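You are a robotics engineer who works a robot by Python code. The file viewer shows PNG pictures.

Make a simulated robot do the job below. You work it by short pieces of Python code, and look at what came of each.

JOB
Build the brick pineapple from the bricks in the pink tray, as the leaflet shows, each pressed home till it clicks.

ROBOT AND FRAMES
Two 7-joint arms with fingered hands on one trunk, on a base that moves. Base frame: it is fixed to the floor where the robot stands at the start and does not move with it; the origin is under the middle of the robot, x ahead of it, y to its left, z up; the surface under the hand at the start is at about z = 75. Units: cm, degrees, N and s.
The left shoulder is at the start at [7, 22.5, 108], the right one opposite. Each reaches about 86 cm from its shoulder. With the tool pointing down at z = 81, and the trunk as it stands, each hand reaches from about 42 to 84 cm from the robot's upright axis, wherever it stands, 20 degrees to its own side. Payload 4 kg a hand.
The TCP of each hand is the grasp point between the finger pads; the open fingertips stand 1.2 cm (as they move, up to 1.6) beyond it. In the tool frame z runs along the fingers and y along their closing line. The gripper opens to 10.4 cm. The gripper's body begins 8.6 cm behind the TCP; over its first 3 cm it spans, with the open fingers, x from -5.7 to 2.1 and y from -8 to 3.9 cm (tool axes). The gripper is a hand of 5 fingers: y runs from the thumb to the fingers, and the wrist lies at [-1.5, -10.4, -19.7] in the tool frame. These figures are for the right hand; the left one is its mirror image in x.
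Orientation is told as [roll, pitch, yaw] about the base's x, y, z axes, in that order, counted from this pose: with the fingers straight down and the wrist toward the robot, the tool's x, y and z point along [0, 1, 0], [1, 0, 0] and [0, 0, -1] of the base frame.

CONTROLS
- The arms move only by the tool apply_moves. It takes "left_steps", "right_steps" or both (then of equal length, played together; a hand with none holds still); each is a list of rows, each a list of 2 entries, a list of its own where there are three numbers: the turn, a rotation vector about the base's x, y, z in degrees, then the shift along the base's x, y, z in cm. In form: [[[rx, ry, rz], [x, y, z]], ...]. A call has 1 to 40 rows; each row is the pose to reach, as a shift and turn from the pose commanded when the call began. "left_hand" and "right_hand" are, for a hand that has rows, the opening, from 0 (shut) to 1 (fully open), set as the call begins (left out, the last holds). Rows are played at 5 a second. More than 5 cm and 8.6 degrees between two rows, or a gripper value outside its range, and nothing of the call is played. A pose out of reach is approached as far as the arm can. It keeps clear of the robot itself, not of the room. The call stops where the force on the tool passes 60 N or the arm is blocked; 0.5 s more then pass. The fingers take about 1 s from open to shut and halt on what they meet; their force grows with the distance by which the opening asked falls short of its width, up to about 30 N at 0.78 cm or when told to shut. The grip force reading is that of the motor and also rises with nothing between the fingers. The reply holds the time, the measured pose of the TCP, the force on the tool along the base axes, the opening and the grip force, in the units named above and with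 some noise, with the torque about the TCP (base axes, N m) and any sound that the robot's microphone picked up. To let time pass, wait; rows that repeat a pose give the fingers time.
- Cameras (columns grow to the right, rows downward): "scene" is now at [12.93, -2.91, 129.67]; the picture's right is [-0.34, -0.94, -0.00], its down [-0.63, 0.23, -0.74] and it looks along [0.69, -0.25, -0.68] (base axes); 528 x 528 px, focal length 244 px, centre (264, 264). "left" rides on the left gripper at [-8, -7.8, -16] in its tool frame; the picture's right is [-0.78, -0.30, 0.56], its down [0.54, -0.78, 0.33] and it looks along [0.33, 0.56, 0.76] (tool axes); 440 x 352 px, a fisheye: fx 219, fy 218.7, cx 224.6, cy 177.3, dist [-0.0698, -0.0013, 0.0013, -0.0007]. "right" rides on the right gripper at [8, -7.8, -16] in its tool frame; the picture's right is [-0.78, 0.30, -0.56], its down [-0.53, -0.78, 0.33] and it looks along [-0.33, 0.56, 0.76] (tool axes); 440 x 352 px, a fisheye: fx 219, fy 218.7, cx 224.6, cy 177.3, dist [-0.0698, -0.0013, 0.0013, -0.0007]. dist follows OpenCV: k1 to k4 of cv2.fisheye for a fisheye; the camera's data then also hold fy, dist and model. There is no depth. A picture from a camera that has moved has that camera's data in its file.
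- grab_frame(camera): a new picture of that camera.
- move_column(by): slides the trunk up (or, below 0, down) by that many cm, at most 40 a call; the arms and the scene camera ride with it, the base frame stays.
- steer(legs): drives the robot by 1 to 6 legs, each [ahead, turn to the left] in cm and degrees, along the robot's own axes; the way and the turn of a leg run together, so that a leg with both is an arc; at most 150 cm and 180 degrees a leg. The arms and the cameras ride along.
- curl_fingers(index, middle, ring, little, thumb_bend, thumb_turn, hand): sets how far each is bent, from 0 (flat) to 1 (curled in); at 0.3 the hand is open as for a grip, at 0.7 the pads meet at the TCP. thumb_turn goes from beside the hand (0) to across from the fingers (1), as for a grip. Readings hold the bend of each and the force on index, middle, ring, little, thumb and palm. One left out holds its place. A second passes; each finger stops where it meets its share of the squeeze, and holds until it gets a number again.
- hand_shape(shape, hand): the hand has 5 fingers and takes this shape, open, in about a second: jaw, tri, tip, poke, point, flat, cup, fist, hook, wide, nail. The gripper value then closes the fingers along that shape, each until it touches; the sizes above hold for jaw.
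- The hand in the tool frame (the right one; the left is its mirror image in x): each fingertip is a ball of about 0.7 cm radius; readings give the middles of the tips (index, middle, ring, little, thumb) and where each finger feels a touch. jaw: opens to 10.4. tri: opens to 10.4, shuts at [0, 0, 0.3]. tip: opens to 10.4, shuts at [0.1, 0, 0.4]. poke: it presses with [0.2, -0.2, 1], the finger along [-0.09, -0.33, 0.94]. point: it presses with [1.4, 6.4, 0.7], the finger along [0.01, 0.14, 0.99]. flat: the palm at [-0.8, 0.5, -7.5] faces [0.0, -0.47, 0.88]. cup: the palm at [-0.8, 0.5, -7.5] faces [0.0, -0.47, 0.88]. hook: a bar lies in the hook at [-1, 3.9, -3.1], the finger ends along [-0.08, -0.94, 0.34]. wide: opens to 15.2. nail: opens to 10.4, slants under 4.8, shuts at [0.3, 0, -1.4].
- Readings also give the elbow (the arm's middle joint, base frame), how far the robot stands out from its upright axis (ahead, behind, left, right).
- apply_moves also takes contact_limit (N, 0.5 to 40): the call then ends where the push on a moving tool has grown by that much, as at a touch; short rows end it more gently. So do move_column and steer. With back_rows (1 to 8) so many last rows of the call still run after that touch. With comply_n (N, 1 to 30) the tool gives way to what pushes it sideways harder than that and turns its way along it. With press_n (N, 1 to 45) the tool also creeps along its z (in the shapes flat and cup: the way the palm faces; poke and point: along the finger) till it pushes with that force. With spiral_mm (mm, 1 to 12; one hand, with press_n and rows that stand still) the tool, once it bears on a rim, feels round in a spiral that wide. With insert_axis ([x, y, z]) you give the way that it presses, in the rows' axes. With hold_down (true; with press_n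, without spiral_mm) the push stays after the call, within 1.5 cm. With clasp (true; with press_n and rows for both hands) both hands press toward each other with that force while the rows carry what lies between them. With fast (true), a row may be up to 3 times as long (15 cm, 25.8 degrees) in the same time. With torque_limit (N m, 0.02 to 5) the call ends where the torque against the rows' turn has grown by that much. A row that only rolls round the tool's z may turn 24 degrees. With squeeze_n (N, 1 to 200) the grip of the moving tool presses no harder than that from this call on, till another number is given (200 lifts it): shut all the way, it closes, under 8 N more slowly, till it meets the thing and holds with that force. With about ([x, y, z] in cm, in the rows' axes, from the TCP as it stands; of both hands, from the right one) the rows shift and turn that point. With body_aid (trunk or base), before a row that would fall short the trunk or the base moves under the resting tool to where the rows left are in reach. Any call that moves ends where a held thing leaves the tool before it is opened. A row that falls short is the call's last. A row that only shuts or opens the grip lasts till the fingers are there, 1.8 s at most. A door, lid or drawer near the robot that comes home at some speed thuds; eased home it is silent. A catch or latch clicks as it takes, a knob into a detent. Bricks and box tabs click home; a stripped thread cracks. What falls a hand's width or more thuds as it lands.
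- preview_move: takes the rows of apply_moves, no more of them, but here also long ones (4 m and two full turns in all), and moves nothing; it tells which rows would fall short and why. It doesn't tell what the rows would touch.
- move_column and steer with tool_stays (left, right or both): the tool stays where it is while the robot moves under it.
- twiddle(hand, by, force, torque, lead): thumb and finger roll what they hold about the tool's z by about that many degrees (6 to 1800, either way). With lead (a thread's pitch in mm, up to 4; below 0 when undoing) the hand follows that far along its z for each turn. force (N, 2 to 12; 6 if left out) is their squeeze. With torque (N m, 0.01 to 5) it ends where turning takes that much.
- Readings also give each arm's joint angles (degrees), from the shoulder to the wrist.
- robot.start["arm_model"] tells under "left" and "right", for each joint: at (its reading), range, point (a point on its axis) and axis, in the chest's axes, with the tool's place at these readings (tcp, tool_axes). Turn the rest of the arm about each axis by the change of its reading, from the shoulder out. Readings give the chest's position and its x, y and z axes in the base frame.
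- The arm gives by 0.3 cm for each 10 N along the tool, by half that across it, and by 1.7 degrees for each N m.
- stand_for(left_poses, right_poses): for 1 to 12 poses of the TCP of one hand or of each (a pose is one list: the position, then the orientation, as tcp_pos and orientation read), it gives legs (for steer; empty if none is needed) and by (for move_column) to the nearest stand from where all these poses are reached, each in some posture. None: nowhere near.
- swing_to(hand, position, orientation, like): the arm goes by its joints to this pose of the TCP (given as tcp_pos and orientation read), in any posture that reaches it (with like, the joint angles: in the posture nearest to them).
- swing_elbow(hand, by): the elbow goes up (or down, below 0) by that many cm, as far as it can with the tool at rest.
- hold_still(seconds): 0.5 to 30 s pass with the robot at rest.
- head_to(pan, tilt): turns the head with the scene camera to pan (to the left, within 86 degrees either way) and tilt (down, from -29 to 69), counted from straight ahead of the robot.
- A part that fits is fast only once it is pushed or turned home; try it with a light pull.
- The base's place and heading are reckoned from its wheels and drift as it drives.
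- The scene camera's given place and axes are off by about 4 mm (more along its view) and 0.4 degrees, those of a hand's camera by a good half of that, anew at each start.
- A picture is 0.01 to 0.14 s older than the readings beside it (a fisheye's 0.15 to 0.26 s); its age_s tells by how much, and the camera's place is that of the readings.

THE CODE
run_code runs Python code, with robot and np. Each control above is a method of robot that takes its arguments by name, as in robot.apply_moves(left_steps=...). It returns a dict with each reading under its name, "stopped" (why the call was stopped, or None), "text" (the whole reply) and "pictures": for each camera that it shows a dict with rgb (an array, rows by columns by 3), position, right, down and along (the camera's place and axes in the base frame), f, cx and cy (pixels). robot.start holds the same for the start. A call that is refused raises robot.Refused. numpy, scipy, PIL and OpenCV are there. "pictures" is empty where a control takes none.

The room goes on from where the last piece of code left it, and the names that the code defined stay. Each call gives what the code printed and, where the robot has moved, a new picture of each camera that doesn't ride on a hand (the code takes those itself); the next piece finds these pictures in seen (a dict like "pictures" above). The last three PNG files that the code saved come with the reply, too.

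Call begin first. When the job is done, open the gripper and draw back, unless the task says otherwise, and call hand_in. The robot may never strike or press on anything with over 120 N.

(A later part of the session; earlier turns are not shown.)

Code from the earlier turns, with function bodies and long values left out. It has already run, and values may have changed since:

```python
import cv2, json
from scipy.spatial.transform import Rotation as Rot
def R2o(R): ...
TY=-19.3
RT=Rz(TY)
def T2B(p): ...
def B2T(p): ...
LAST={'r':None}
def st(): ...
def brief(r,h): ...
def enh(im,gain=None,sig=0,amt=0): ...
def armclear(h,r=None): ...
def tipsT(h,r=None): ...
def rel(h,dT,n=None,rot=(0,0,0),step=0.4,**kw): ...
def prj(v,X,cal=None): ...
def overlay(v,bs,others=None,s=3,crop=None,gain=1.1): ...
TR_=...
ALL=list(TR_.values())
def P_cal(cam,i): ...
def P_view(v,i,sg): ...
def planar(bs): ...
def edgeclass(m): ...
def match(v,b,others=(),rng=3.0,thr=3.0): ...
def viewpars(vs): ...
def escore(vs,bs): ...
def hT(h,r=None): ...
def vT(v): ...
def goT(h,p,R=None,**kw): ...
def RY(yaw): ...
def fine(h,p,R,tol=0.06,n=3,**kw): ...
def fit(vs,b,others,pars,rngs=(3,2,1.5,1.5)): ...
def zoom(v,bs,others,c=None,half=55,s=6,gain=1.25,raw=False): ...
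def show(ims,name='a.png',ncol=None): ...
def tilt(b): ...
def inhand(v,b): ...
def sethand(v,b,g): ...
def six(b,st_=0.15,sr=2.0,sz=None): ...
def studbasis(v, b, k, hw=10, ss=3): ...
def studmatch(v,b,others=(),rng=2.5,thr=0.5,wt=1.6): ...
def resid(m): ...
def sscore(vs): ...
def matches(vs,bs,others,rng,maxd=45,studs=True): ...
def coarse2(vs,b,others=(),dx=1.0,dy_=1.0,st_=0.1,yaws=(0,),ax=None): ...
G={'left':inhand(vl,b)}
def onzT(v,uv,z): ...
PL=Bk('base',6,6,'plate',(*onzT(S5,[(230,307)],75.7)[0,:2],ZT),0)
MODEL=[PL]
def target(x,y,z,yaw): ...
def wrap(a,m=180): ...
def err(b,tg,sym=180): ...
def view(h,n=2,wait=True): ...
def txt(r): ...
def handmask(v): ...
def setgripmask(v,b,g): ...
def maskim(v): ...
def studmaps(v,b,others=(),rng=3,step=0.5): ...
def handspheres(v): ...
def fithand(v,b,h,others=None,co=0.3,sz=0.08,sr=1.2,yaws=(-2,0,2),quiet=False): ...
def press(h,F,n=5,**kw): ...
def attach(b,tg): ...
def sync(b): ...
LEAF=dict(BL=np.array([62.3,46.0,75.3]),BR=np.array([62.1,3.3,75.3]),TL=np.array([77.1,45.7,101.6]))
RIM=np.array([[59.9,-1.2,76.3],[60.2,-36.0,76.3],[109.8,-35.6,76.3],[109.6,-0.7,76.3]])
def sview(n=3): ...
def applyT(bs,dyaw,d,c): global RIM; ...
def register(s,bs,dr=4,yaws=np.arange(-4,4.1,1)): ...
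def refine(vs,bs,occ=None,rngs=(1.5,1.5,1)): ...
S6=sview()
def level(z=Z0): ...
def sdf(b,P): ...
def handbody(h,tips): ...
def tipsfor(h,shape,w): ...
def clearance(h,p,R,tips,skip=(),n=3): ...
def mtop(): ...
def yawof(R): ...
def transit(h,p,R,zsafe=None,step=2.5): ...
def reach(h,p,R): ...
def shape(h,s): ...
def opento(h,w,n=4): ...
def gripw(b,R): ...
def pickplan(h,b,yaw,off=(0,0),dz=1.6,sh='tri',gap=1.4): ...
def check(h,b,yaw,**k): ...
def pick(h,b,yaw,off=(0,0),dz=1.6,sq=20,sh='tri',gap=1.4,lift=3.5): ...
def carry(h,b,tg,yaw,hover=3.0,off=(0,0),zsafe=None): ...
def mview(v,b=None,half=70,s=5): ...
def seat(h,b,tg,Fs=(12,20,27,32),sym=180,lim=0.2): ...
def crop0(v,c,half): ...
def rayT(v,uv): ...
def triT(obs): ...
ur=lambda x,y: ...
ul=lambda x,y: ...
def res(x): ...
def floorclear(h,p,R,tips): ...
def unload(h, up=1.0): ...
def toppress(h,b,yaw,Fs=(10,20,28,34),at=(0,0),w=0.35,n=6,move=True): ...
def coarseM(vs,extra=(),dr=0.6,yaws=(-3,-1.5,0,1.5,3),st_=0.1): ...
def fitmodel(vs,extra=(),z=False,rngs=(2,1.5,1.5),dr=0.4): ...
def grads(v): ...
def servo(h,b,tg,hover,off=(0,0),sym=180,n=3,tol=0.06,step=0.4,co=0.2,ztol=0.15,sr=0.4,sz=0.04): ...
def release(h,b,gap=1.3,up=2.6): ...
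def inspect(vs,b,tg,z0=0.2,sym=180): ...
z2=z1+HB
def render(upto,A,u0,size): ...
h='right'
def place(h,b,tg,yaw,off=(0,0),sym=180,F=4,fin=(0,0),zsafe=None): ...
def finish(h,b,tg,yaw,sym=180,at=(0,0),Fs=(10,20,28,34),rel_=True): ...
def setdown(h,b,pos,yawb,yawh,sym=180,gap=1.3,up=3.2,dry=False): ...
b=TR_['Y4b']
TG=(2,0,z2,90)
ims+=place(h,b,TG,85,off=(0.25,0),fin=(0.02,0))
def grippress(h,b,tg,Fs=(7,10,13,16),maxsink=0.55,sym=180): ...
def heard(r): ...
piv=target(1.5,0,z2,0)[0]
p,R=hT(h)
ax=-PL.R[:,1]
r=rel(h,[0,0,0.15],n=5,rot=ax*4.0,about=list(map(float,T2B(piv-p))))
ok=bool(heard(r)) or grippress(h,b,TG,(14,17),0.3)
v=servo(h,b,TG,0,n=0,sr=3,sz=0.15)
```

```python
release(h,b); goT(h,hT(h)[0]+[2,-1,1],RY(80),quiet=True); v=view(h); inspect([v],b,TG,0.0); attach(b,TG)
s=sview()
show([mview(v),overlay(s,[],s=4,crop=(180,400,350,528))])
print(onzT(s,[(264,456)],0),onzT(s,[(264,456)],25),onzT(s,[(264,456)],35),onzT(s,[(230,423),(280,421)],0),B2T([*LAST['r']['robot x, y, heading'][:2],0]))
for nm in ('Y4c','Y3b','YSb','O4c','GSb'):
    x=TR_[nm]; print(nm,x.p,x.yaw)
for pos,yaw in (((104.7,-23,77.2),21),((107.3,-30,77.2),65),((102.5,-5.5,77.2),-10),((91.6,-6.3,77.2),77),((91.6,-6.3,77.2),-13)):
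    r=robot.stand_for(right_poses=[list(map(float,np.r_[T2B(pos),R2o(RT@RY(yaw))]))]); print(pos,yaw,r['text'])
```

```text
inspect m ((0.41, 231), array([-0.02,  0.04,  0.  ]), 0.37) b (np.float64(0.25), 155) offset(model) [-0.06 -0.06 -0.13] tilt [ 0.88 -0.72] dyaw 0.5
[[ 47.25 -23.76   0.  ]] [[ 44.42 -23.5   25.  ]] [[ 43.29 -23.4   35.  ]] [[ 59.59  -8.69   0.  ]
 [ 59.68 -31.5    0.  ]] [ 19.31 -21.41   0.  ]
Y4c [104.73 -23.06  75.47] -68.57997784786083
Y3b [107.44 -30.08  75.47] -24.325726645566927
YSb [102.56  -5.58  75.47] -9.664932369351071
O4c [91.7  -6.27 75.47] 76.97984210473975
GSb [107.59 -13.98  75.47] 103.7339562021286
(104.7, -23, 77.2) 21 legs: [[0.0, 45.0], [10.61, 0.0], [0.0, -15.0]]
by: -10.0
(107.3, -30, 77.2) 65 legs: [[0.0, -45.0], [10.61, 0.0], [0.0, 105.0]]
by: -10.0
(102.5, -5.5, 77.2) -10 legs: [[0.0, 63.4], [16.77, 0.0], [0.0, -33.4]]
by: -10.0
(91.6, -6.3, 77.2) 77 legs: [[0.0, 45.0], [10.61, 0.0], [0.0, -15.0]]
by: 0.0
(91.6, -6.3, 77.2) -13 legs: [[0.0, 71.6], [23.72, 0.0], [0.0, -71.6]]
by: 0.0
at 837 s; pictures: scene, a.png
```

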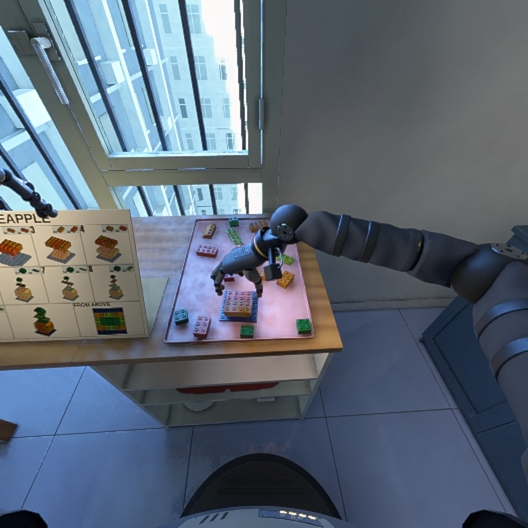

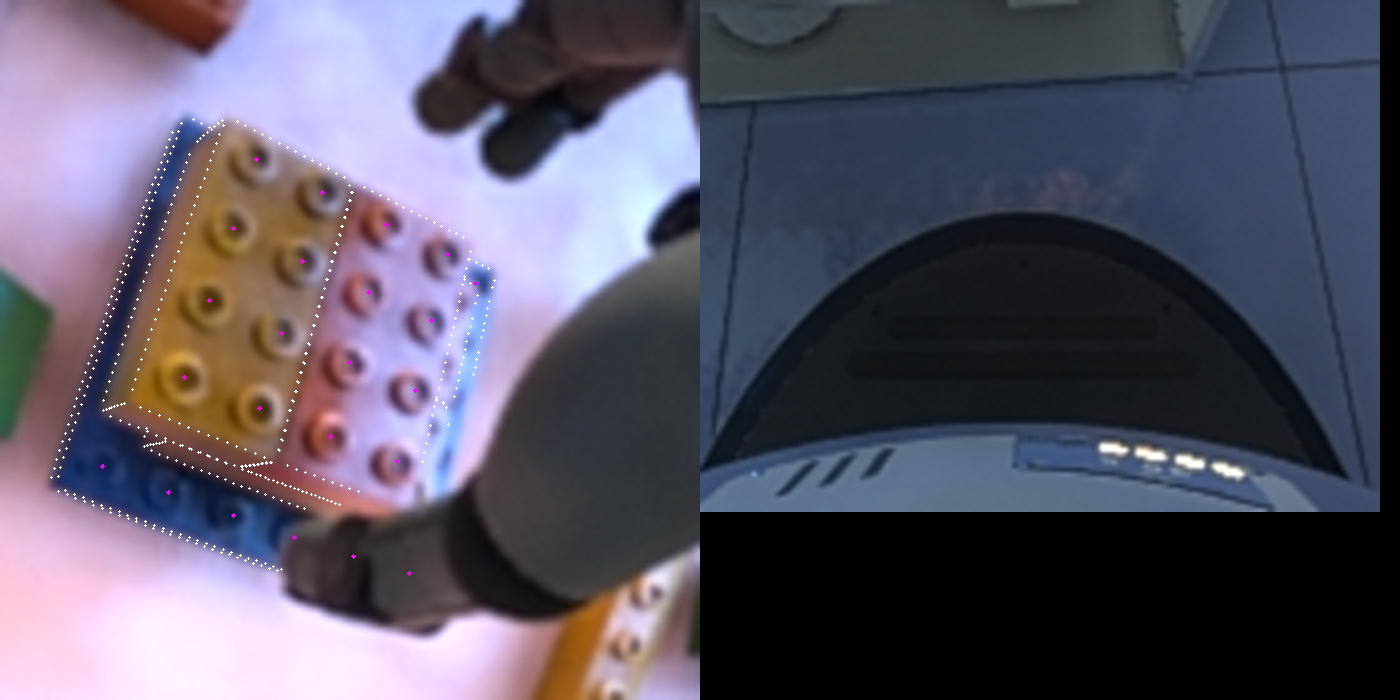

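```python
goT('right',np.array([72,-30,92.]),RY(60),quiet=True)
goT('left',np.array([56,18,110.]),RY(0),quiet=True); armclear('left')
r=robot.steer(legs=[[0,30],[7.5,0]]); r=st(); print(r['stopped'],B2T([*r['robot x, y, heading'][:2],0]),r['robot x, y, heading'][2]-TY,hT('right')[0],hT('left')[0])
robot.head_to(pan=-30,tilt=42)
goT('right',np.array([80,-42,96.]),RY(60),quiet=True); armclear('right')
s=sview(); register(s,ALL+MODEL,dr=2,yaws=np.arange(-3,3.1,1))
show([overlay(s,ALL+MODEL,s=5,crop=(130,200,380,420))])
```

```text
left elbow [ 27.02  33.69 109.23] wrist [ 45.47  19.66 129.67] forearm-leaf 42.5 cam-leaf 38.1 hand-leaf 22.8 q [106.6, 93.8, -58.1, 122.8, 96.3, -99.3, 31.2]
None [ 25.5  -18.31   0.  ] 28.1 [75.74  0.85 92.02] [ 37.98  34.76 110.17]
right elbow [ 49.95 -66.88 108.44] wrist [ 76.09 -51.79 115.76] forearm-leaf 56.9 cam-leaf 49.9 hand-leaf 45.6 q [90.9, 108.6, -76.4, 113.6, 112.1, -70.1, -27.1]
(np.float64(5.2413255879430665), array([ 0.  , -0.25,  0.  ]), np.float64(0.0))
refine (np.float64(0.3317120777308161), 2088) [ 0.01 -0.01  0.  ] -0.32
at 853 s; pictures: scene, a.png
```

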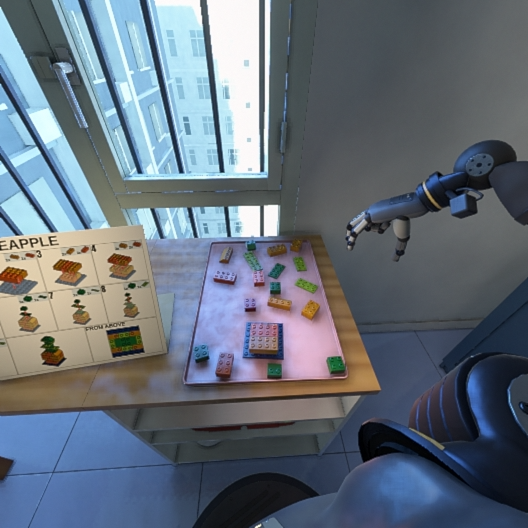

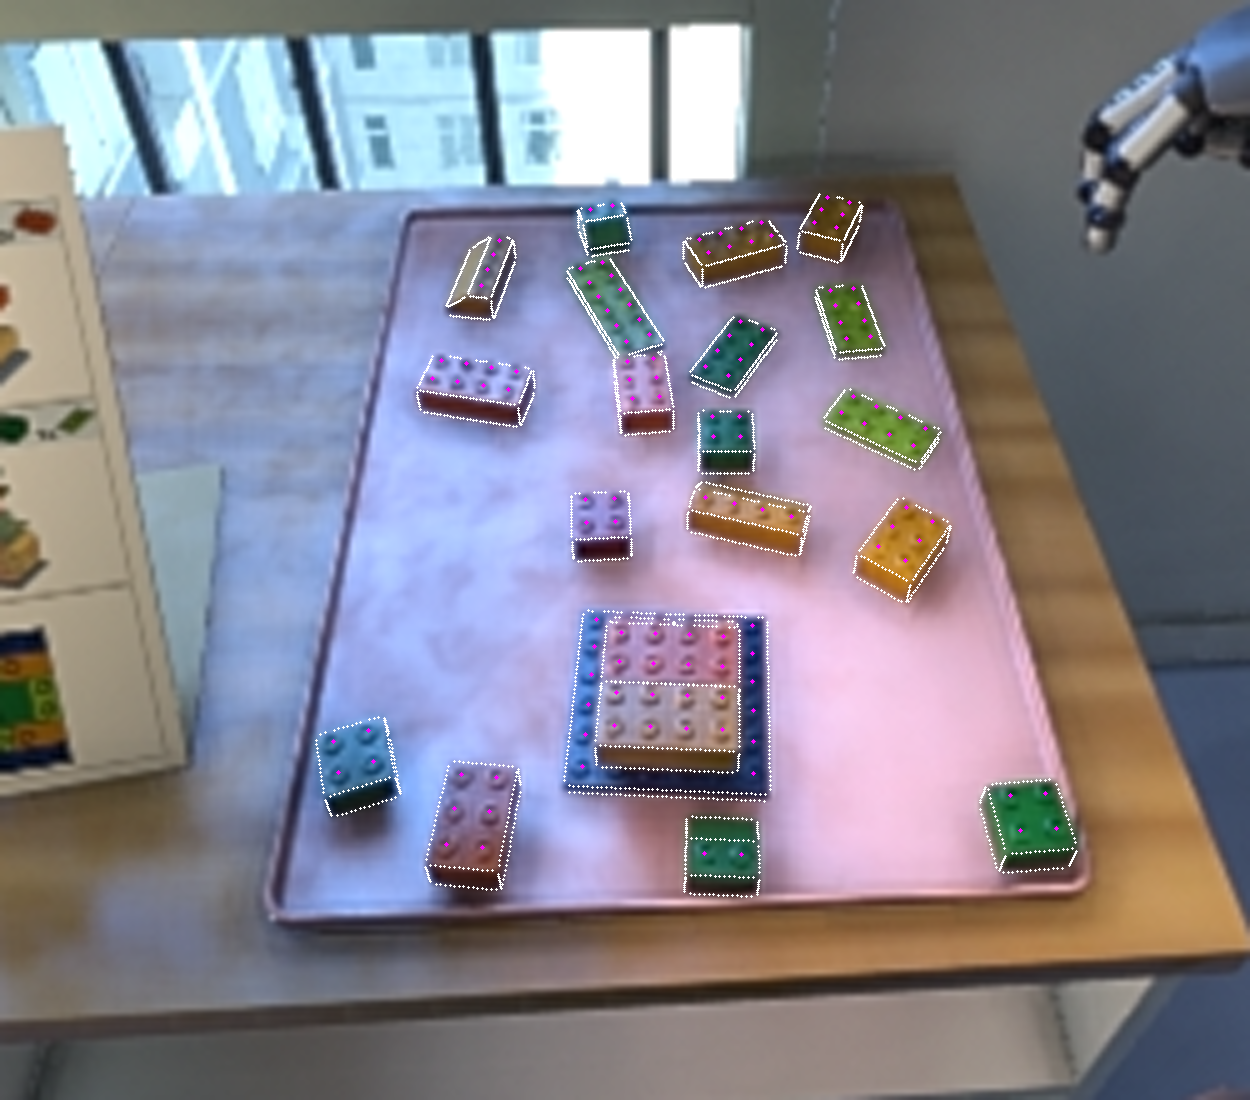

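```python
print('now',onzT(s,[(130+63/5,200+127/5)],101.6),onzT(s,[(130+187/5,200+765/5)],75.3),onzT(s,[(130+223/5,200+466/5)],75.3))
def lrect(v): 
    O=LEAF['TL']+[0,0,0]; U=LEAF['BR']-LEAF['BL']; U/=np.linalg.norm(U); V=LEAF['BL']-LEAF['TL']; V/=np.linalg.norm(V)
    X,Y=np.meshgrid(np.arange(15*14,46*14)/14,np.arange(-2*14,33*14)/14); uv=prj(v,(O+X[...,None]*U+Y[...,None]*V).reshape(-1,3)).reshape(X.shape+(2,)).astype(np.float32)
    return enh(cv2.remap(v['rgb'],uv[...,0],uv[...,1],cv2.INTER_CUBIC),1.3)
a_,b_=lrect(S6),lrect(s); show([a_,b_,(a_//2+b_//2)])
c4=onzT(s,[(130+270/5,200+918/5),(130+1088/5,200+886/5),(130+897/5,200+203/5),(130+407/5,200+212/5)],76.3); print(c4,RIM); RIM=c4
```

```text
now [[ 82.81   7.33 101.6 ]] [[68.13  5.21 75.3 ]] [[86.86  7.87 75.3 ]]
[[ 60.52  -0.48  76.3 ]
 [ 60.74 -35.74  76.3 ]
 [110.   -35.94  76.3 ]
 [109.89  -0.21  76.3 ]] [[ 60.5   -1.07  76.3 ]
 [ 60.74 -35.87  76.3 ]
 [110.34 -35.56  76.3 ]
 [110.2   -0.66  76.3 ]]
at 853 s; pictures: a.png
```

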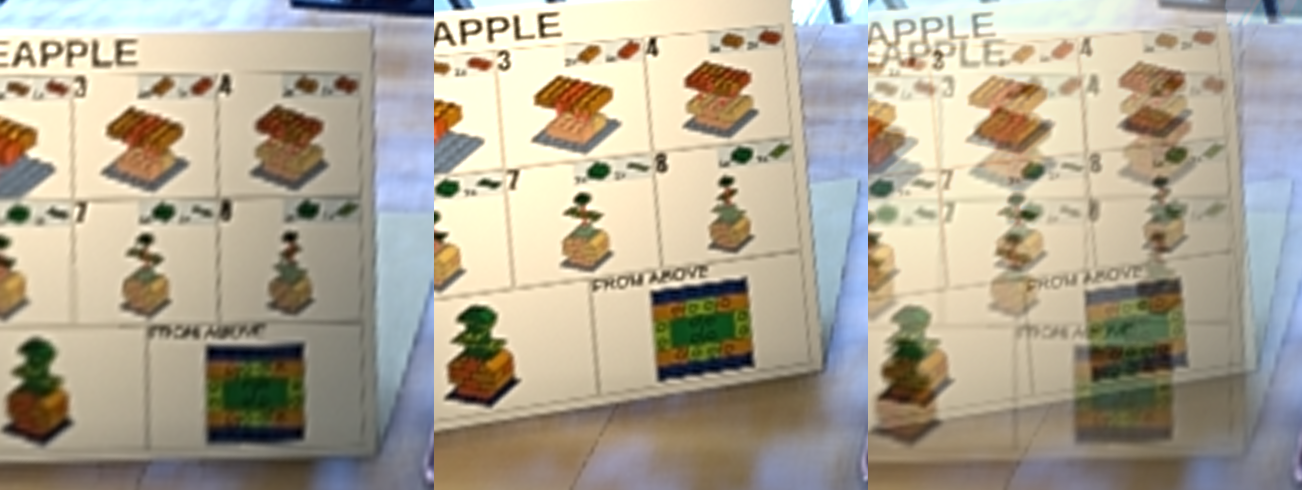

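```python
robot.head_to(pan=-5,tilt=38); sL=sview()
show([overlay(sL,[],s=4,crop=(100,210,420,440))])
show([overlay(S6,[],s=5,crop=(0,240,220,400))],'b.png')
```

```text
at 854 s; pictures: scene, a.png, b.png
```

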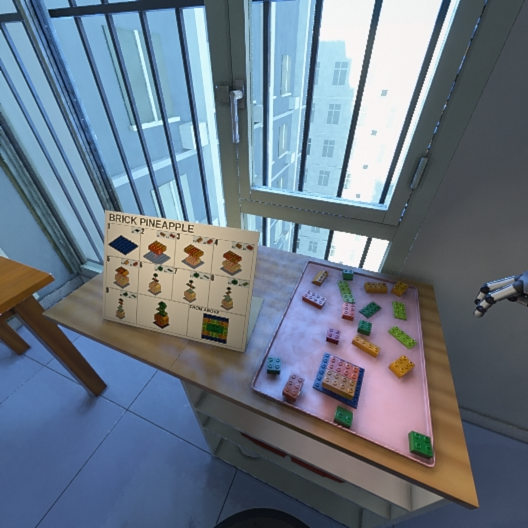

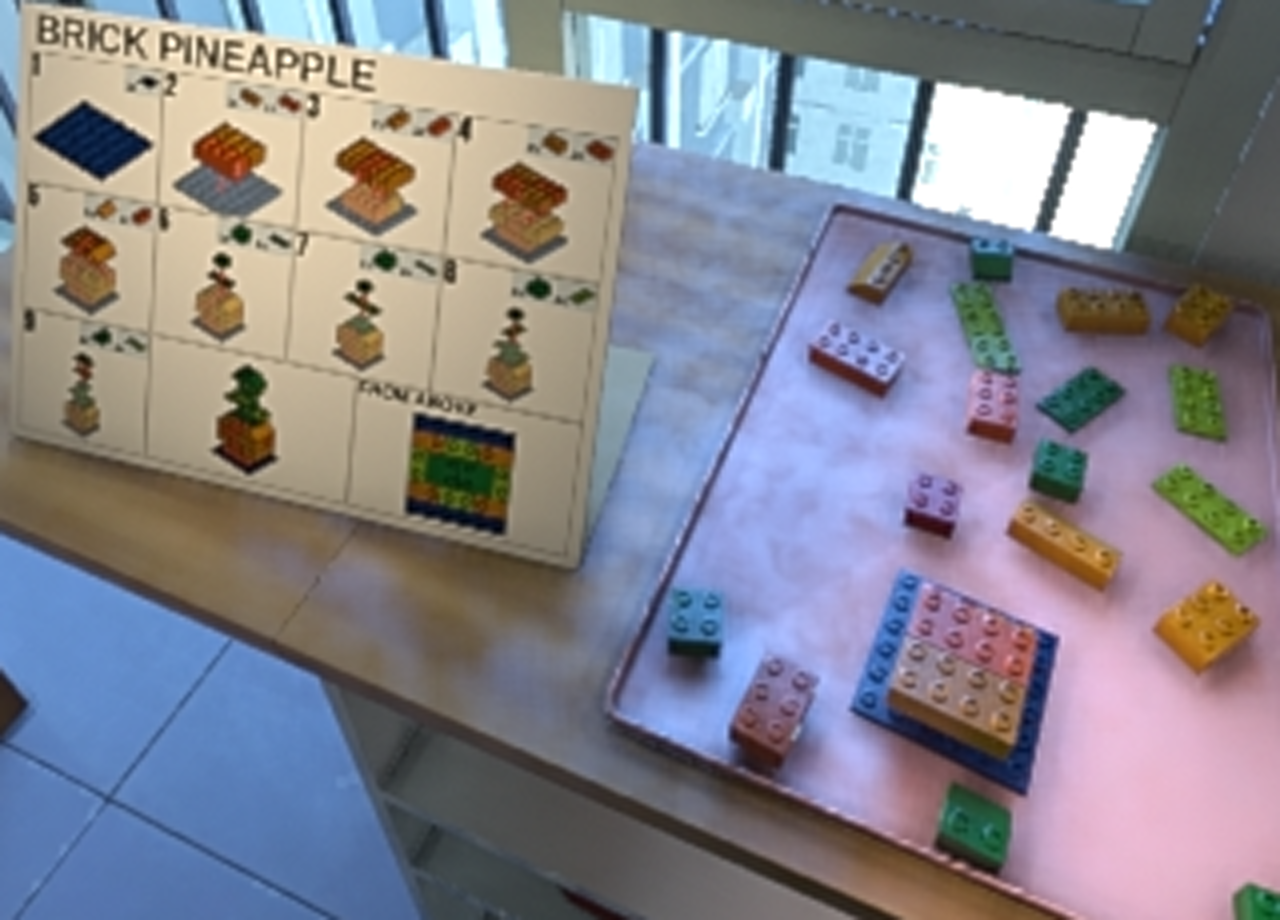

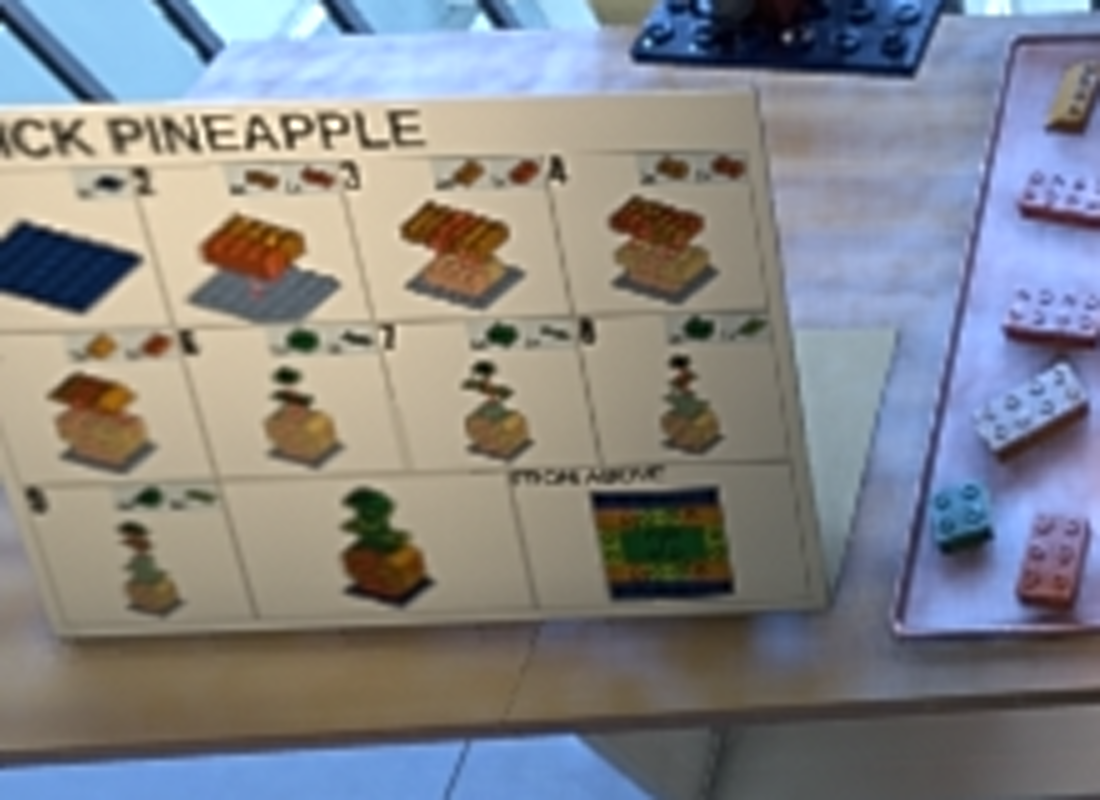

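```python
n_=lambda x,y:(100+x/4-.5,210+y/4-.5); o_=lambda x,y:(x/5-.5,240+y/5-.5)
NEW=onzT(sL,[n_(10,437),n_(578,570),n_(655,353)],75.2); OLDL=onzT(S6,[o_(57,641),o_(828,611),o_(897,329)],75.2)
print('new BL,BR,foot',NEW,onzT(sL,[n_(22,2),n_(638,88)],101.6)); print('old',OLDL,onzT(S6,[o_(755,89)],101.6))
d0=OLDL[1]-OLDL[0]; d1=NEW[1]-NEW[0]; print(np.degrees(np.arctan2(d1[1],d1[0])-np.arctan2(d0[1],d0[0])))
print('centre shift',(NEW[0]+NEW[2])/2-(OLDL[0]+OLDL[2])/2)
```

```text
new BL,BR,foot [[61.63 46.98 75.2 ]
 [68.24  5.15 75.2 ]
 [87.37  8.05 75.2 ]] [[ 76.82  49.38 101.6 ]
 [ 83.09   7.41 101.6 ]]
old [[61.92 46.56 75.2 ]
 [62.34  4.21 75.2 ]
 [81.61  4.38 75.2 ]] [[ 77.61   4.28 101.6 ]]
8.39387467190878
centre shift [ 2.74  2.05 -0.  ]
at 854 s; pictures: none, as the robot has not moved
```

```python
LEAF0=dict(BL=OLDL[0].copy(),BR=OLDL[1].copy(),FT=OLDL[2].copy())
LEAF=dict(BL=np.array([61.6,47.0,75.3]),BR=np.array([68.2,5.15,75.3]),TL=np.array([76.4,49.3,101.6]),oBL=LEAF0['BL'],oBR=LEAF0['BR'],oFT=LEAF0['FT'],FT=NEW[2].copy())
robot.head_to(pan=-30,tilt=42)
goT('right',np.array([88,-30,88.]),RY(45),quiet=True); armclear('right')
for nm,yw in [('Y4c',21),('Y4c',111),('Y3b',-24),('Y3b',66),('YSb',-10),('YSb',80),('O4c',77),('GSb',104),('GSb',14),('O3b',5),('O3b',95),('Y3a',53),('Y3a',-37),('O3a',83),('O3a',-7),('YSa',73)]: check('right',TR_[nm],yw,gap=1.25)
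for yw in (85,-5,175): print(yw,reach('right',PL.p+[0,0,6],RY(yw)) )
```

```text
right elbow [ 61.36 -61.86 107.98] wrist [ 81.84 -38.25 107.5 ] forearm-leaf 46.1 cam-leaf 37.5 hand-leaf 38.2 q [80.5, 86.9, -81.0, 111.4, 83.7, -53.4, 9.6]
Y4c right 21 w 3.2 [(1.26, 'rim'), (2.96, 'GP'), (2.96, 'Y3b')] every row is in reach
Y4c right 111 w 6.4 [(-0.38, 'Y3b'), (2.59, 'L6'), (2.64, 'GSb')] right hand would fall short: row 2, 3 (row 2: the arm is stretched; short by 2.2 cm and 8.0 degrees; no clear posture reaches the last pose from here; it does with the base 10.0 cm ahead and 0.0 to the left and the trunk moved by -15.0; it does with the tool turned by [1.0, -30.0, 0.0] degrees about the base axes; with body_aid the robot looks for a place from which the rows are in reach)
Y3b right -25 w 4.8 [(-0.23, 'rim'), (1.1, 'Y4c'), (2.07, 'L4b')] every row is in reach
Y3b right 65 w 3.2 [(-0.13, 'rim'), (0.48, 'Y4c'), (4.17, 'L4b')] every row is in reach
YSb right -10 w 6.4 [(1.7, 'rim'), (3.27, 'O4c'), (3.66, 'GSb')] every row is in reach
YSb right 80 w 3.2 [(1.65, 'rim'), (2.49, 'L6'), (4.64, 'GSb')] every row is in reach
O4c right 77 w 6.4 [(0.81, 'rim'), (3.21, 'O3b'), (3.52, 'YSb')] every row is in reach
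GSb right 103 w 3.2 [(0.82, 'rim'), (1.66, 'L6'), (2.16, 'YSb')] right hand would fall short: row 2, 3 (row 2: joint 4 at its end (1 is at the shoulder); short by 4.5 cm and 9.0 degrees; no clear posture reaches the last pose from here; it does with the base 20.0 cm ahead and 0.0 to the left; with body_aid the robot looks for a place from which the rows are in reach)
GSb right 13 w 3.2 [(-0.28, 'rim'), (-0.25, 'L6'), (3.95, 'Y4c')] every row is in reach
O3b right 5 w 4.8 [(-0.44, 'L6'), (2.04, 'G2b'), (2.36, 'GP')] every row is in reach
O3b right 95 w 3.2 [(0.77, 'GP'), (1.87, 'G2b'), (2.33, 'O4c')] every row is in reach
Y3a right 53 w 3.2 [(0.85, 'YSa'), (1.91, 'rim'), (4.06, 'L4a')] every row is in reach
Y3a right -37 w 4.8 [(1.33, 'rim'), (2.04, 'L4a'), (3.83, 'YSa')] every row is in reach
O3a right 83 w 3.2 [(-0.07, 'G2a'), (1.74, 'base'), (2.27, 'Y4b')] every row is in reach
O3a right -7 w 4.8 [(-0.4, 'rim'), (0.34, 'Y4b'), (2.1, 'base')] every row is in reach
YSa right 72 w 6.4 [(0.88, 'R2'), (1.3, 'Y3a'), (1.43, 'G2b')] every row is in reach
85 every row is in reach
-5 every row is in reach
175 every row is in reach
at 857 s; pictures: scene
```

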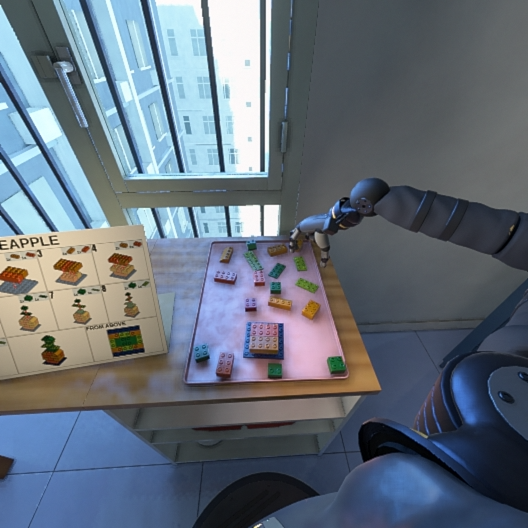

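```python
b=TR_['Y4c']; ims=pick(h,b,21,sq=10)[1:]; armclear(h)
ims+=setdown(h,b,(70,-29.4),5,95); armclear(h)
TG=(-2,0,z2,90)
ims+=pick(h,b,5,off=(0.15,0.3),dz=1.7,sq=26)[1:]; armclear(h)
ims+=place(h,b,TG,85,off=(-0.25,0),fin=(-0.02,0)); armclear(h); show(ims,ncol=3)
```

```text
look (np.float64(0.25), 124) [-0.23  0.01  0.  ] -69.2 open 4.47
gripped (np.float64(0.12), 78) [-0.1  -0.42  1.75] yaw off 3.3 w 1.55 [4.1, 4.5, 0.0, 0.0, 9.1, 0.0]
inhand (np.float64(0.15), 86) [-0.11 -0.43  1.74] tilt [-0.25  1.84] yaw -66.15
right elbow [ 72.28 -49.05 104.59] wrist [ 95.21 -28.47 100.33] forearm-leaf 38.0 cam-leaf 28.9 hand-leaf 37.9 q [78.6, 56.7, -86.8, 73.7, 66.6, -49.4, 32.7]
setdown yaw 92 [(2.0, 'G2c'), (2.8, 'Y3a')] [(2.28, 'base'), (2.63, 'O4b'), (2.8, 'rim')]
press 2 d [-0.13  0.04 -0.23] z 77.42 F [0.14, 0.17, -0.16] [-0.7, -0.9, 1.1] o [0.3, 0.1, 72.9] []
down (np.float64(0.13), 110) [ 70.02 -29.55  75.47] 4.7
right elbow [ 56.27 -64.65 109.2 ] wrist [ 71.8  -39.49 100.38] forearm-leaf 47.2 cam-leaf 46.2 hand-leaf 34.7 q [68.4, 97.6, -87.1, 129.9, 105.8, -44.1, -43.8]
right T [ 70.31 -29.26  84.6 ] o [0.1, 0.0, 35.7] F [-0.9, -0.3, -0.2] w 4.78 stop None {}
  err 0.13 50.3
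right T [ 70.45 -29.23  84.33] o [0.3, 0.1, 34.8] F [0.5, -0.7, -0.5] w 4.78 stop None {}
  err 3.57 49.4
look (np.float64(0.17), 132) [0.03 0.05 0.  ] 4.7 open 7.92
Traceback (most recent call last):
  File "code98", line 5, in <module>
    ims+=pick(h,b,5,off=(0.15,0.3),dz=1.7,sq=26)[1:]; armclear(h)
         ~~~~^^^^^^^^^^^^^^^^^^^^^^^^^^^^^^^^^^^
  File "code59", line 60, in pick
    r=rel(h,[d[0],d[1],-1.2],rot=rv,n=3); r=rel(h,[0,0,d[2]+1.2],step=0.35,contact_limit=3)
  File "code18", line 7, in rel
    r=robot.apply_moves(**{h+'_steps':rows},**kw); LAST['r']=r; return r
Refused: row 1 steps farther than a row can; nothing moved
at 889 s; pictures: scene
```

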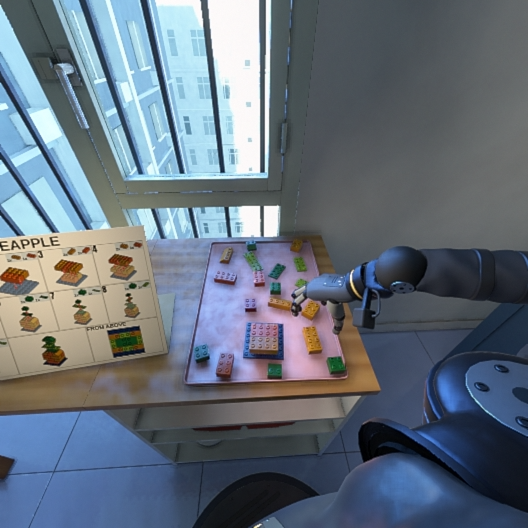

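```python
r=st(); print(r['right_joint angles'],hT(h)[0],r['right_orientation'])
print(robot.preview_move(right_steps=[[[0,0,0],[0,0,0]]])['text']); print(T2B(tipsT(h)))
r=robot.move_column(by=12); r=st(); print(r['right_joint angles'],hT(h)[0],r['right_orientation'],r['chest position'])
```

```text
[67.5, 104.7, -81.6, 144.0, 69.5, -42.3, 21.6] [ 70.43 -29.23  84.34] [0.3, 0.1, 34.8]
every row is in reach
right fingertips at the last pose, as now bent (base frame): [[60.0, -47.6, 84.0], [61.0, -49.0, 84.0], [57.6, -53.4, 90.0], [58.2, -54.5, 90.6], [52.9, -53.6, 84.1]]
[[ 60.16 -47.45  83.91]
 [ 61.04 -48.88  83.96]
 [ 57.66 -53.38  89.9 ]
 [ 58.23 -54.38  90.52]
 [ 52.94 -53.57  84.07]]
[71.1, 104.5, -85.0, 143.8, 69.4, -43.1, 21.0] [ 70.36 -29.24  96.31] [0.3, 0.2, 34.8] [18.35, -25.66, 120.41]
at 892 s; pictures: scene
```

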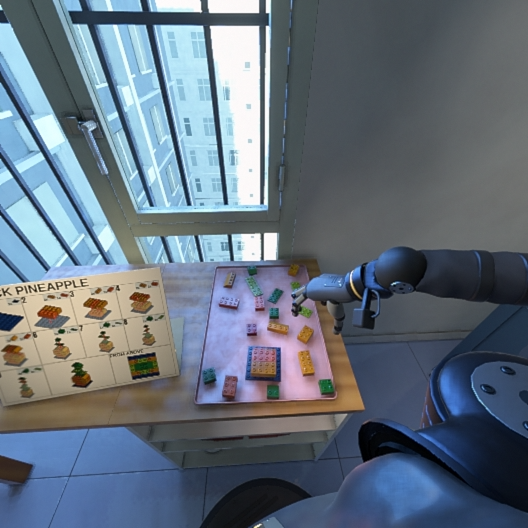

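```python
def atpose(h,p,R):
    p1,R1=hT(h); e=np.linalg.norm(p1-p); ea=np.degrees(Rot.from_matrix(R1@R.T).magnitude())
    assert not LAST['r']['stopped'] and e<0.8 and ea<2.5,('fell short',e,ea,LAST['r']['stopped'])
def transit(h,p,R,zsafe=None,step=2.5):
    zs=max(mtop()+4.2,83) if zsafe is None else zsafe
    p0,R0=hT(h)
    if p0[2]<zs-0.3: q=np.array([p0[0],p0[1],zs]); goT(h,q,R0,quiet=True,step=1.5); atpose(h,q,R0)
    mid=50 if h=='right' else -50
    dy=(wrap(yawof(R)-mid,360)-wrap(yawof(R0)-mid,360)); zz=max(zs,p[2])
    if abs(dy)>120: goT(h,np.array([(p0[0]+p[0])/2,(p0[1]+p[1])/2,max(zz,p0[2])]),RY(yawof(R0)+dy/2),quiet=True,step=step,astep=7)
    q=np.array([p[0],p[1],zz]); goT(h,q,R,quiet=True,step=step,astep=7); atpose(h,q,R)
    if zz>p[2]+0.1: goT(h,p,R,quiet=True,step=1.5); atpose(h,p,R)
goT(h,np.array([73,-29,86.]),RY(55),quiet=True); armclear(h)
r=robot.swing_elbow(hand='right',by=-6); LAST['r']=r; armclear(h)
ims=pick(h,b,5,off=(0.15,0.3),dz=1.7,sq=26)[1:]; armclear(h)
ims+=place(h,b,TG,85,off=(-0.25,0),fin=(-0.02,0)); armclear(h); show(ims,ncol=3)
```

```text
right elbow [ 57.81 -64.04 120.41] wrist [ 68.31 -38.51 105.85] forearm-leaf 47.9 cam-leaf 41.9 hand-leaf 35.1 q [62.1, 93.9, -96.8, 131.8, 46.3, -29.4, 31.3]
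right elbow [ 56.23 -64.44 117.63] wrist [ 68.24 -38.56 105.72] forearm-leaf 48.0 cam-leaf 41.9 hand-leaf 35.2 q [110.5, 96.8, -141.9, 132.1, 50.7, -33.8, 24.1]
look (np.float64(0.26), 138) [0.02 0.02 0.  ] 4.6 open 7.92
gripped (np.float64(0.36), 96) [-0.18 -0.45  1.63] yaw off 0.6 w 4.34 [11.9, 12.2, 0.0, 0.1, 24.6, 0.1]
inhand (np.float64(0.12), 97) [-0.19 -0.49  1.65] tilt [0.93 1.1 ] yaw 5.85
right elbow [ 65.17 -58.12 115.5 ] wrist [ 60.08 -31.65 100.3 ] forearm-leaf 42.7 cam-leaf 32.4 hand-leaf 34.8 q [67.2, 75.2, -119.9, 137.8, 5.2, -74.0, 114.0]
servo m (0.35, 401) [ 0.12 -0.08] -0.07 | b 0.21 88 [-0.15 -0.52  1.66] tilt [-0.04  0.76] | err(model) [ 0.03  0.08 -3.09] 1.1
servo m (0.36, 412) [0.   0.09] 0.09 | b 0.19 89 [-0.21 -0.55  1.62] tilt [-0.32  0.21] | err(model) [ 0.42 -0.01 -2.75] -0.9
servo m (0.35, 413) [ 0.01 -0.  ] 0.04 | b 0.17 89 [-0.22 -0.55  1.62] tilt [-0.41  0.21] | err(model) [ 0.41 -0.02 -2.74] -0.9
servo m (0.47, 392) [-0.09 -0.14] -0.14 | b 0.15 61 [-0.21 -0.55  1.61] tilt [-0.55  0.24] | err(model) [ 0.09  0.05 -0.73] 0.1
servo m (0.44, 397) [0.01 0.01] -0.01 | b 0.14 60 [-0.21 -0.54  1.61] tilt [-0.53  0.25] | err(model) [ 0.09  0.06 -0.73] 0.0
servo m (0.53, 403) [ 0.04 -0.05] 0.17 | b 0.15 58 [-0.22 -0.54  1.63] tilt [-0.49  0.31] | err(model) [ 0.12 -0.02 -0.5 ] 0.2
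servo m (0.51, 400) [-0.01  0.12] -0.06 | b 0.13 60 [-0.21 -0.54  1.62] tilt [-0.47  0.28] | err(model) [ 0.02 -0.   -0.74] 0.2
press 4 d [ 0.05  0.05 -0.41] z 80.06 F [0.31, -0.72, 1.71] [1.2, -2.0, 3.7] o [0.4, -0.3, 65.7] []
servo m (0.48, 401) [-0.05  0.04] -0.15 | b 0.1 60 [-0.22 -0.54  1.63] tilt [-0.31  0.3 ] | err(model) [ 0.08  0.01 -0.38] -0.3
right elbow [ 69.82 -52.98 117.64] wrist [ 74.56 -28.13  99.69] forearm-leaf 35.6 cam-leaf 33.5 hand-leaf 23.3 q [84.9, 64.7, -124.5, 113.3, 73.2, -18.4, -3.8]
at 922 s; pictures: scene, a.png
```

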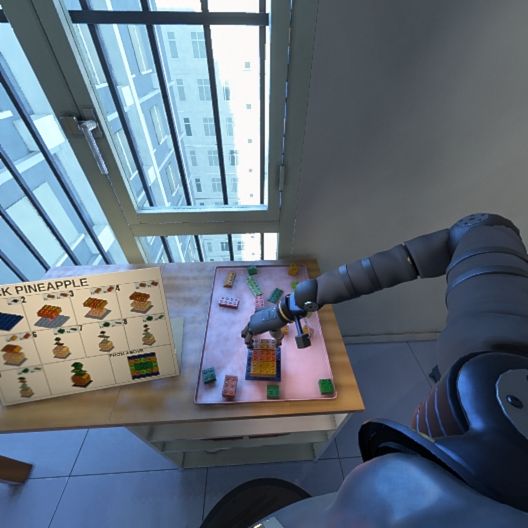

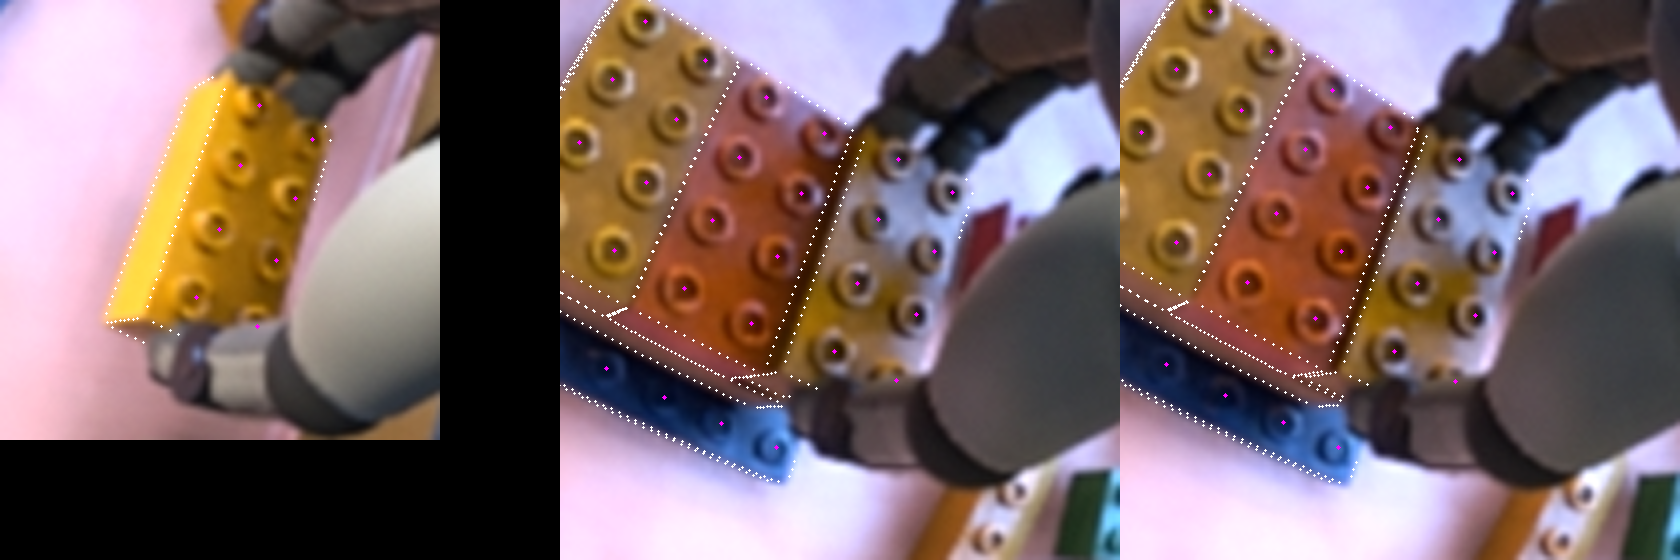

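```python
v=view(h); sethand(v,b,G[h]); setgripmask(v,b,G[h]); print(fitmodel([v],[b]+ALL,z=True),PL.p); fithand(v,b,h,[b]+MODEL,co=0,sr=0.4,sz=0.04); e,ey=err(b,TG); print(e@PL.R,ey)
level(); fitmodel([v],[b]+ALL)
r=rel(h,PL.R[:,0]*0.1,n=2)
ok=grippress(h,b,TG,(7,10),0.5); v=servo(h,b,TG,0,n=0,sr=3,sz=0.15)
show([mview(v,b)])
```

```text
((0.47, 387), array([-0.01,  0.01, -0.02]), -0.04) [ 70.67 -17.82  75.45]
inhand (np.float64(0.11), 59) [-0.21 -0.55  1.63] tilt [-0.32  0.31] yaw 85.73
[ 0.09 -0.   -0.4 ] -0.2924751476954839
press 7 d [-0.07 -0.01 -0.13] z 79.86 F [1.35, -0.67, 5.84] [1.9, -1.6, 8.4] o [0.3, -0.4, 65.5] []
press 10 d [ 0.09  0.04 -0.09] z 79.77 F [1.96, -1.12, 8.43] [2.0, -1.4, 8.0] o [0.3, -0.3, 65.5] []
servo m (0.47, 402) [-0.    0.03] -0.03 | b 0.13 58 [-0.19 -0.51  1.66] tilt [0.05 3.06] | err(model) [ 0.04  0.05 -0.1 ] -0.5
at 926 s; pictures: scene, a.png
```

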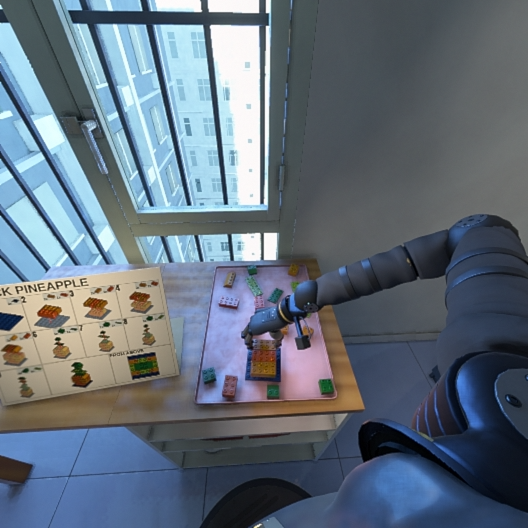

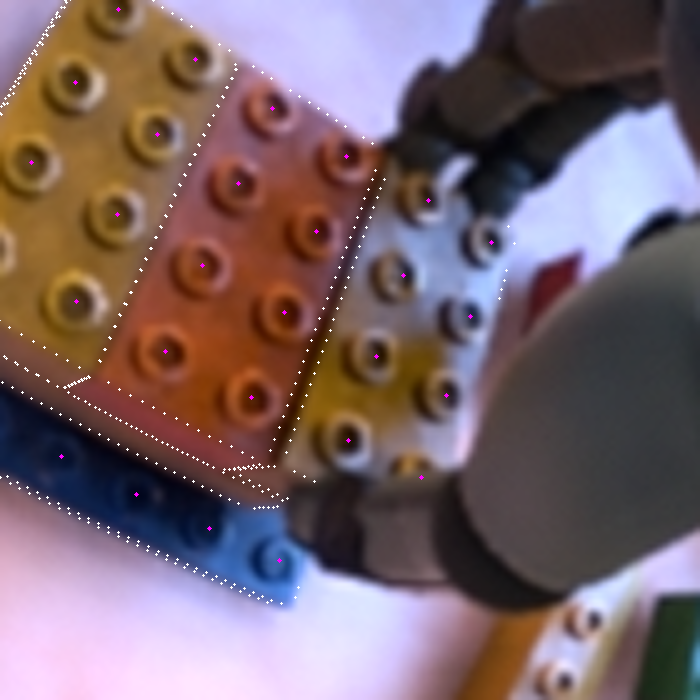

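```python
piv=target(-1.5,0,z2,0)[0]; p,R=hT(h); ax=PL.R[:,1]
r=rel(h,[0,0,0.0],n=5,rot=ax*5.0,about=list(map(float,T2B(piv-p)))); print(heard(r)); brief(r,h)
ok=bool(heard(r)) or grippress(h,b,TG,(13,16),0.35); print(ok); v=servo(h,b,TG,0,n=0,sr=3,sz=0.15); show([mview(v,b)])
```

```text
[]
right T [ 73.51 -17.49  79.76] o [-4.4, -0.3, 65.7] F [1.8, -0.6, 6.5] w 4.62 stop None {}
press 13 d [ 0.05 -0.02 -0.17] z 79.59 F [0.83, -1.74, 10.81] [1.0, -3.1, 11.7] o [-4.7, -0.3, 65.7] []
press 16 d [-0.12  0.03 -0.06] z 79.53 F [-0.17, -3.49, 15.19] [0.3, -2.8, 16.0] o [-4.8, -0.5, 65.6] ['heard: click']
True
servo m (0.4, 415) [-0.26 -0.05] 0.35 | b 0.45 50 [-0.33 -0.64  1.55] tilt [-0.32 -5.69] | err(model) [0.25 0.02 0.04] 0.9
at 930 s; pictures: scene, a.png
```

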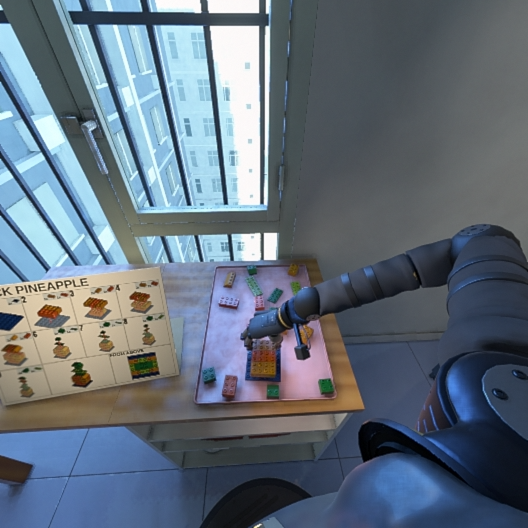

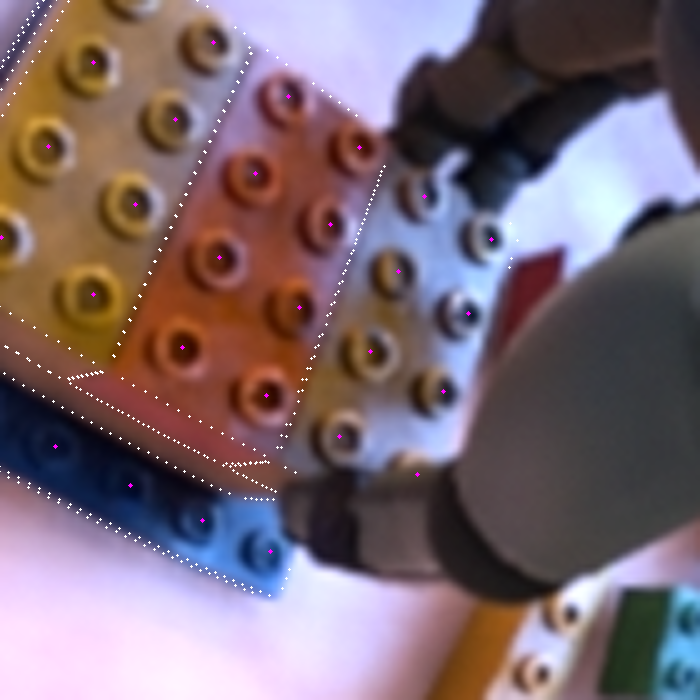

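```python
release(h,b); goT(h,hT(h)[0]+[1,-2,1.5],RY(80),quiet=True); v=view(h); inspect([v],b,TG,0.0); attach(b,TG)
ms=matches([v],MODEL,MODEL+ALL,1.5)
print([(m['b'].name,'s' if 'PP' in m else 'e',len(m['w']),round(float(np.median(np.abs(resid(m)))*1.48),2)) for m in ms])
for nm,yw,off,g_ in [('O3b',95,(0,0.3),1.25),('Y3a',53,(0,-0.1),1.25),('Y3b',66,(0.6,0),1.1),('O3a',83,(0.6,-0.2),1.1),('G2a',17,(0,0),1.2)]: check('right',TR_[nm],yw,off=off,gap=g_)
show([mview(v,half=75,s=5)])
```

```text
inspect m ((0.35, 387), array([ 0.08, -0.11,  0.  ]), -0.42) b (np.float64(0.49), 121) offset(model) [-0.04  0.02 -0.03] tilt [-0.3  -0.25] dyaw -0.8
[('base', 'e', 95, 0.26), ('base', 's', 4, 1.15), ('Y4a', 'e', 45, 0.39), ('O4b', 'e', 102, 0.89), ('O4b', 's', 16, 0.56), ('Y4b', 'e', 108, 0.21), ('Y4b', 's', 16, 0.15), ('Y4c', 'e', 104, 0.61), ('Y4c', 's', 16, 0.68)]
O3b right 95 w 3.2 [(0.94, 'GP'), (1.88, 'G2b'), (2.06, 'O4c')] every row is in reach
Y3a right 53 w 3.2 [(0.94, 'YSa'), (1.83, 'rim'), (4.06, 'L4a')] every row is in reach
Y3b right 65 w 3.2 [(0.39, 'rim'), (3.6, 'L4b'), (8.94, 'GP')] right hand would fall short: row 3 (row 3: joint 4 at its end (1 is at the shoulder); short by 5.0 cm and 0.0 degrees; the last pose is in reach with the trunk moved by -5.0 cm; with body_aid the robot looks for a place from which the rows are in reach)
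O3a right 83 w 3.2 [(0.55, 'G2a'), (1.91, 'rim'), (2.19, 'base')] every row is in reach
G2a right 17 w 3.2 [(0.21, 'rim'), (2.31, 'O3a'), (5.59, 'leaflet')] every row is in reach
at 936 s; pictures: scene, a.png
```

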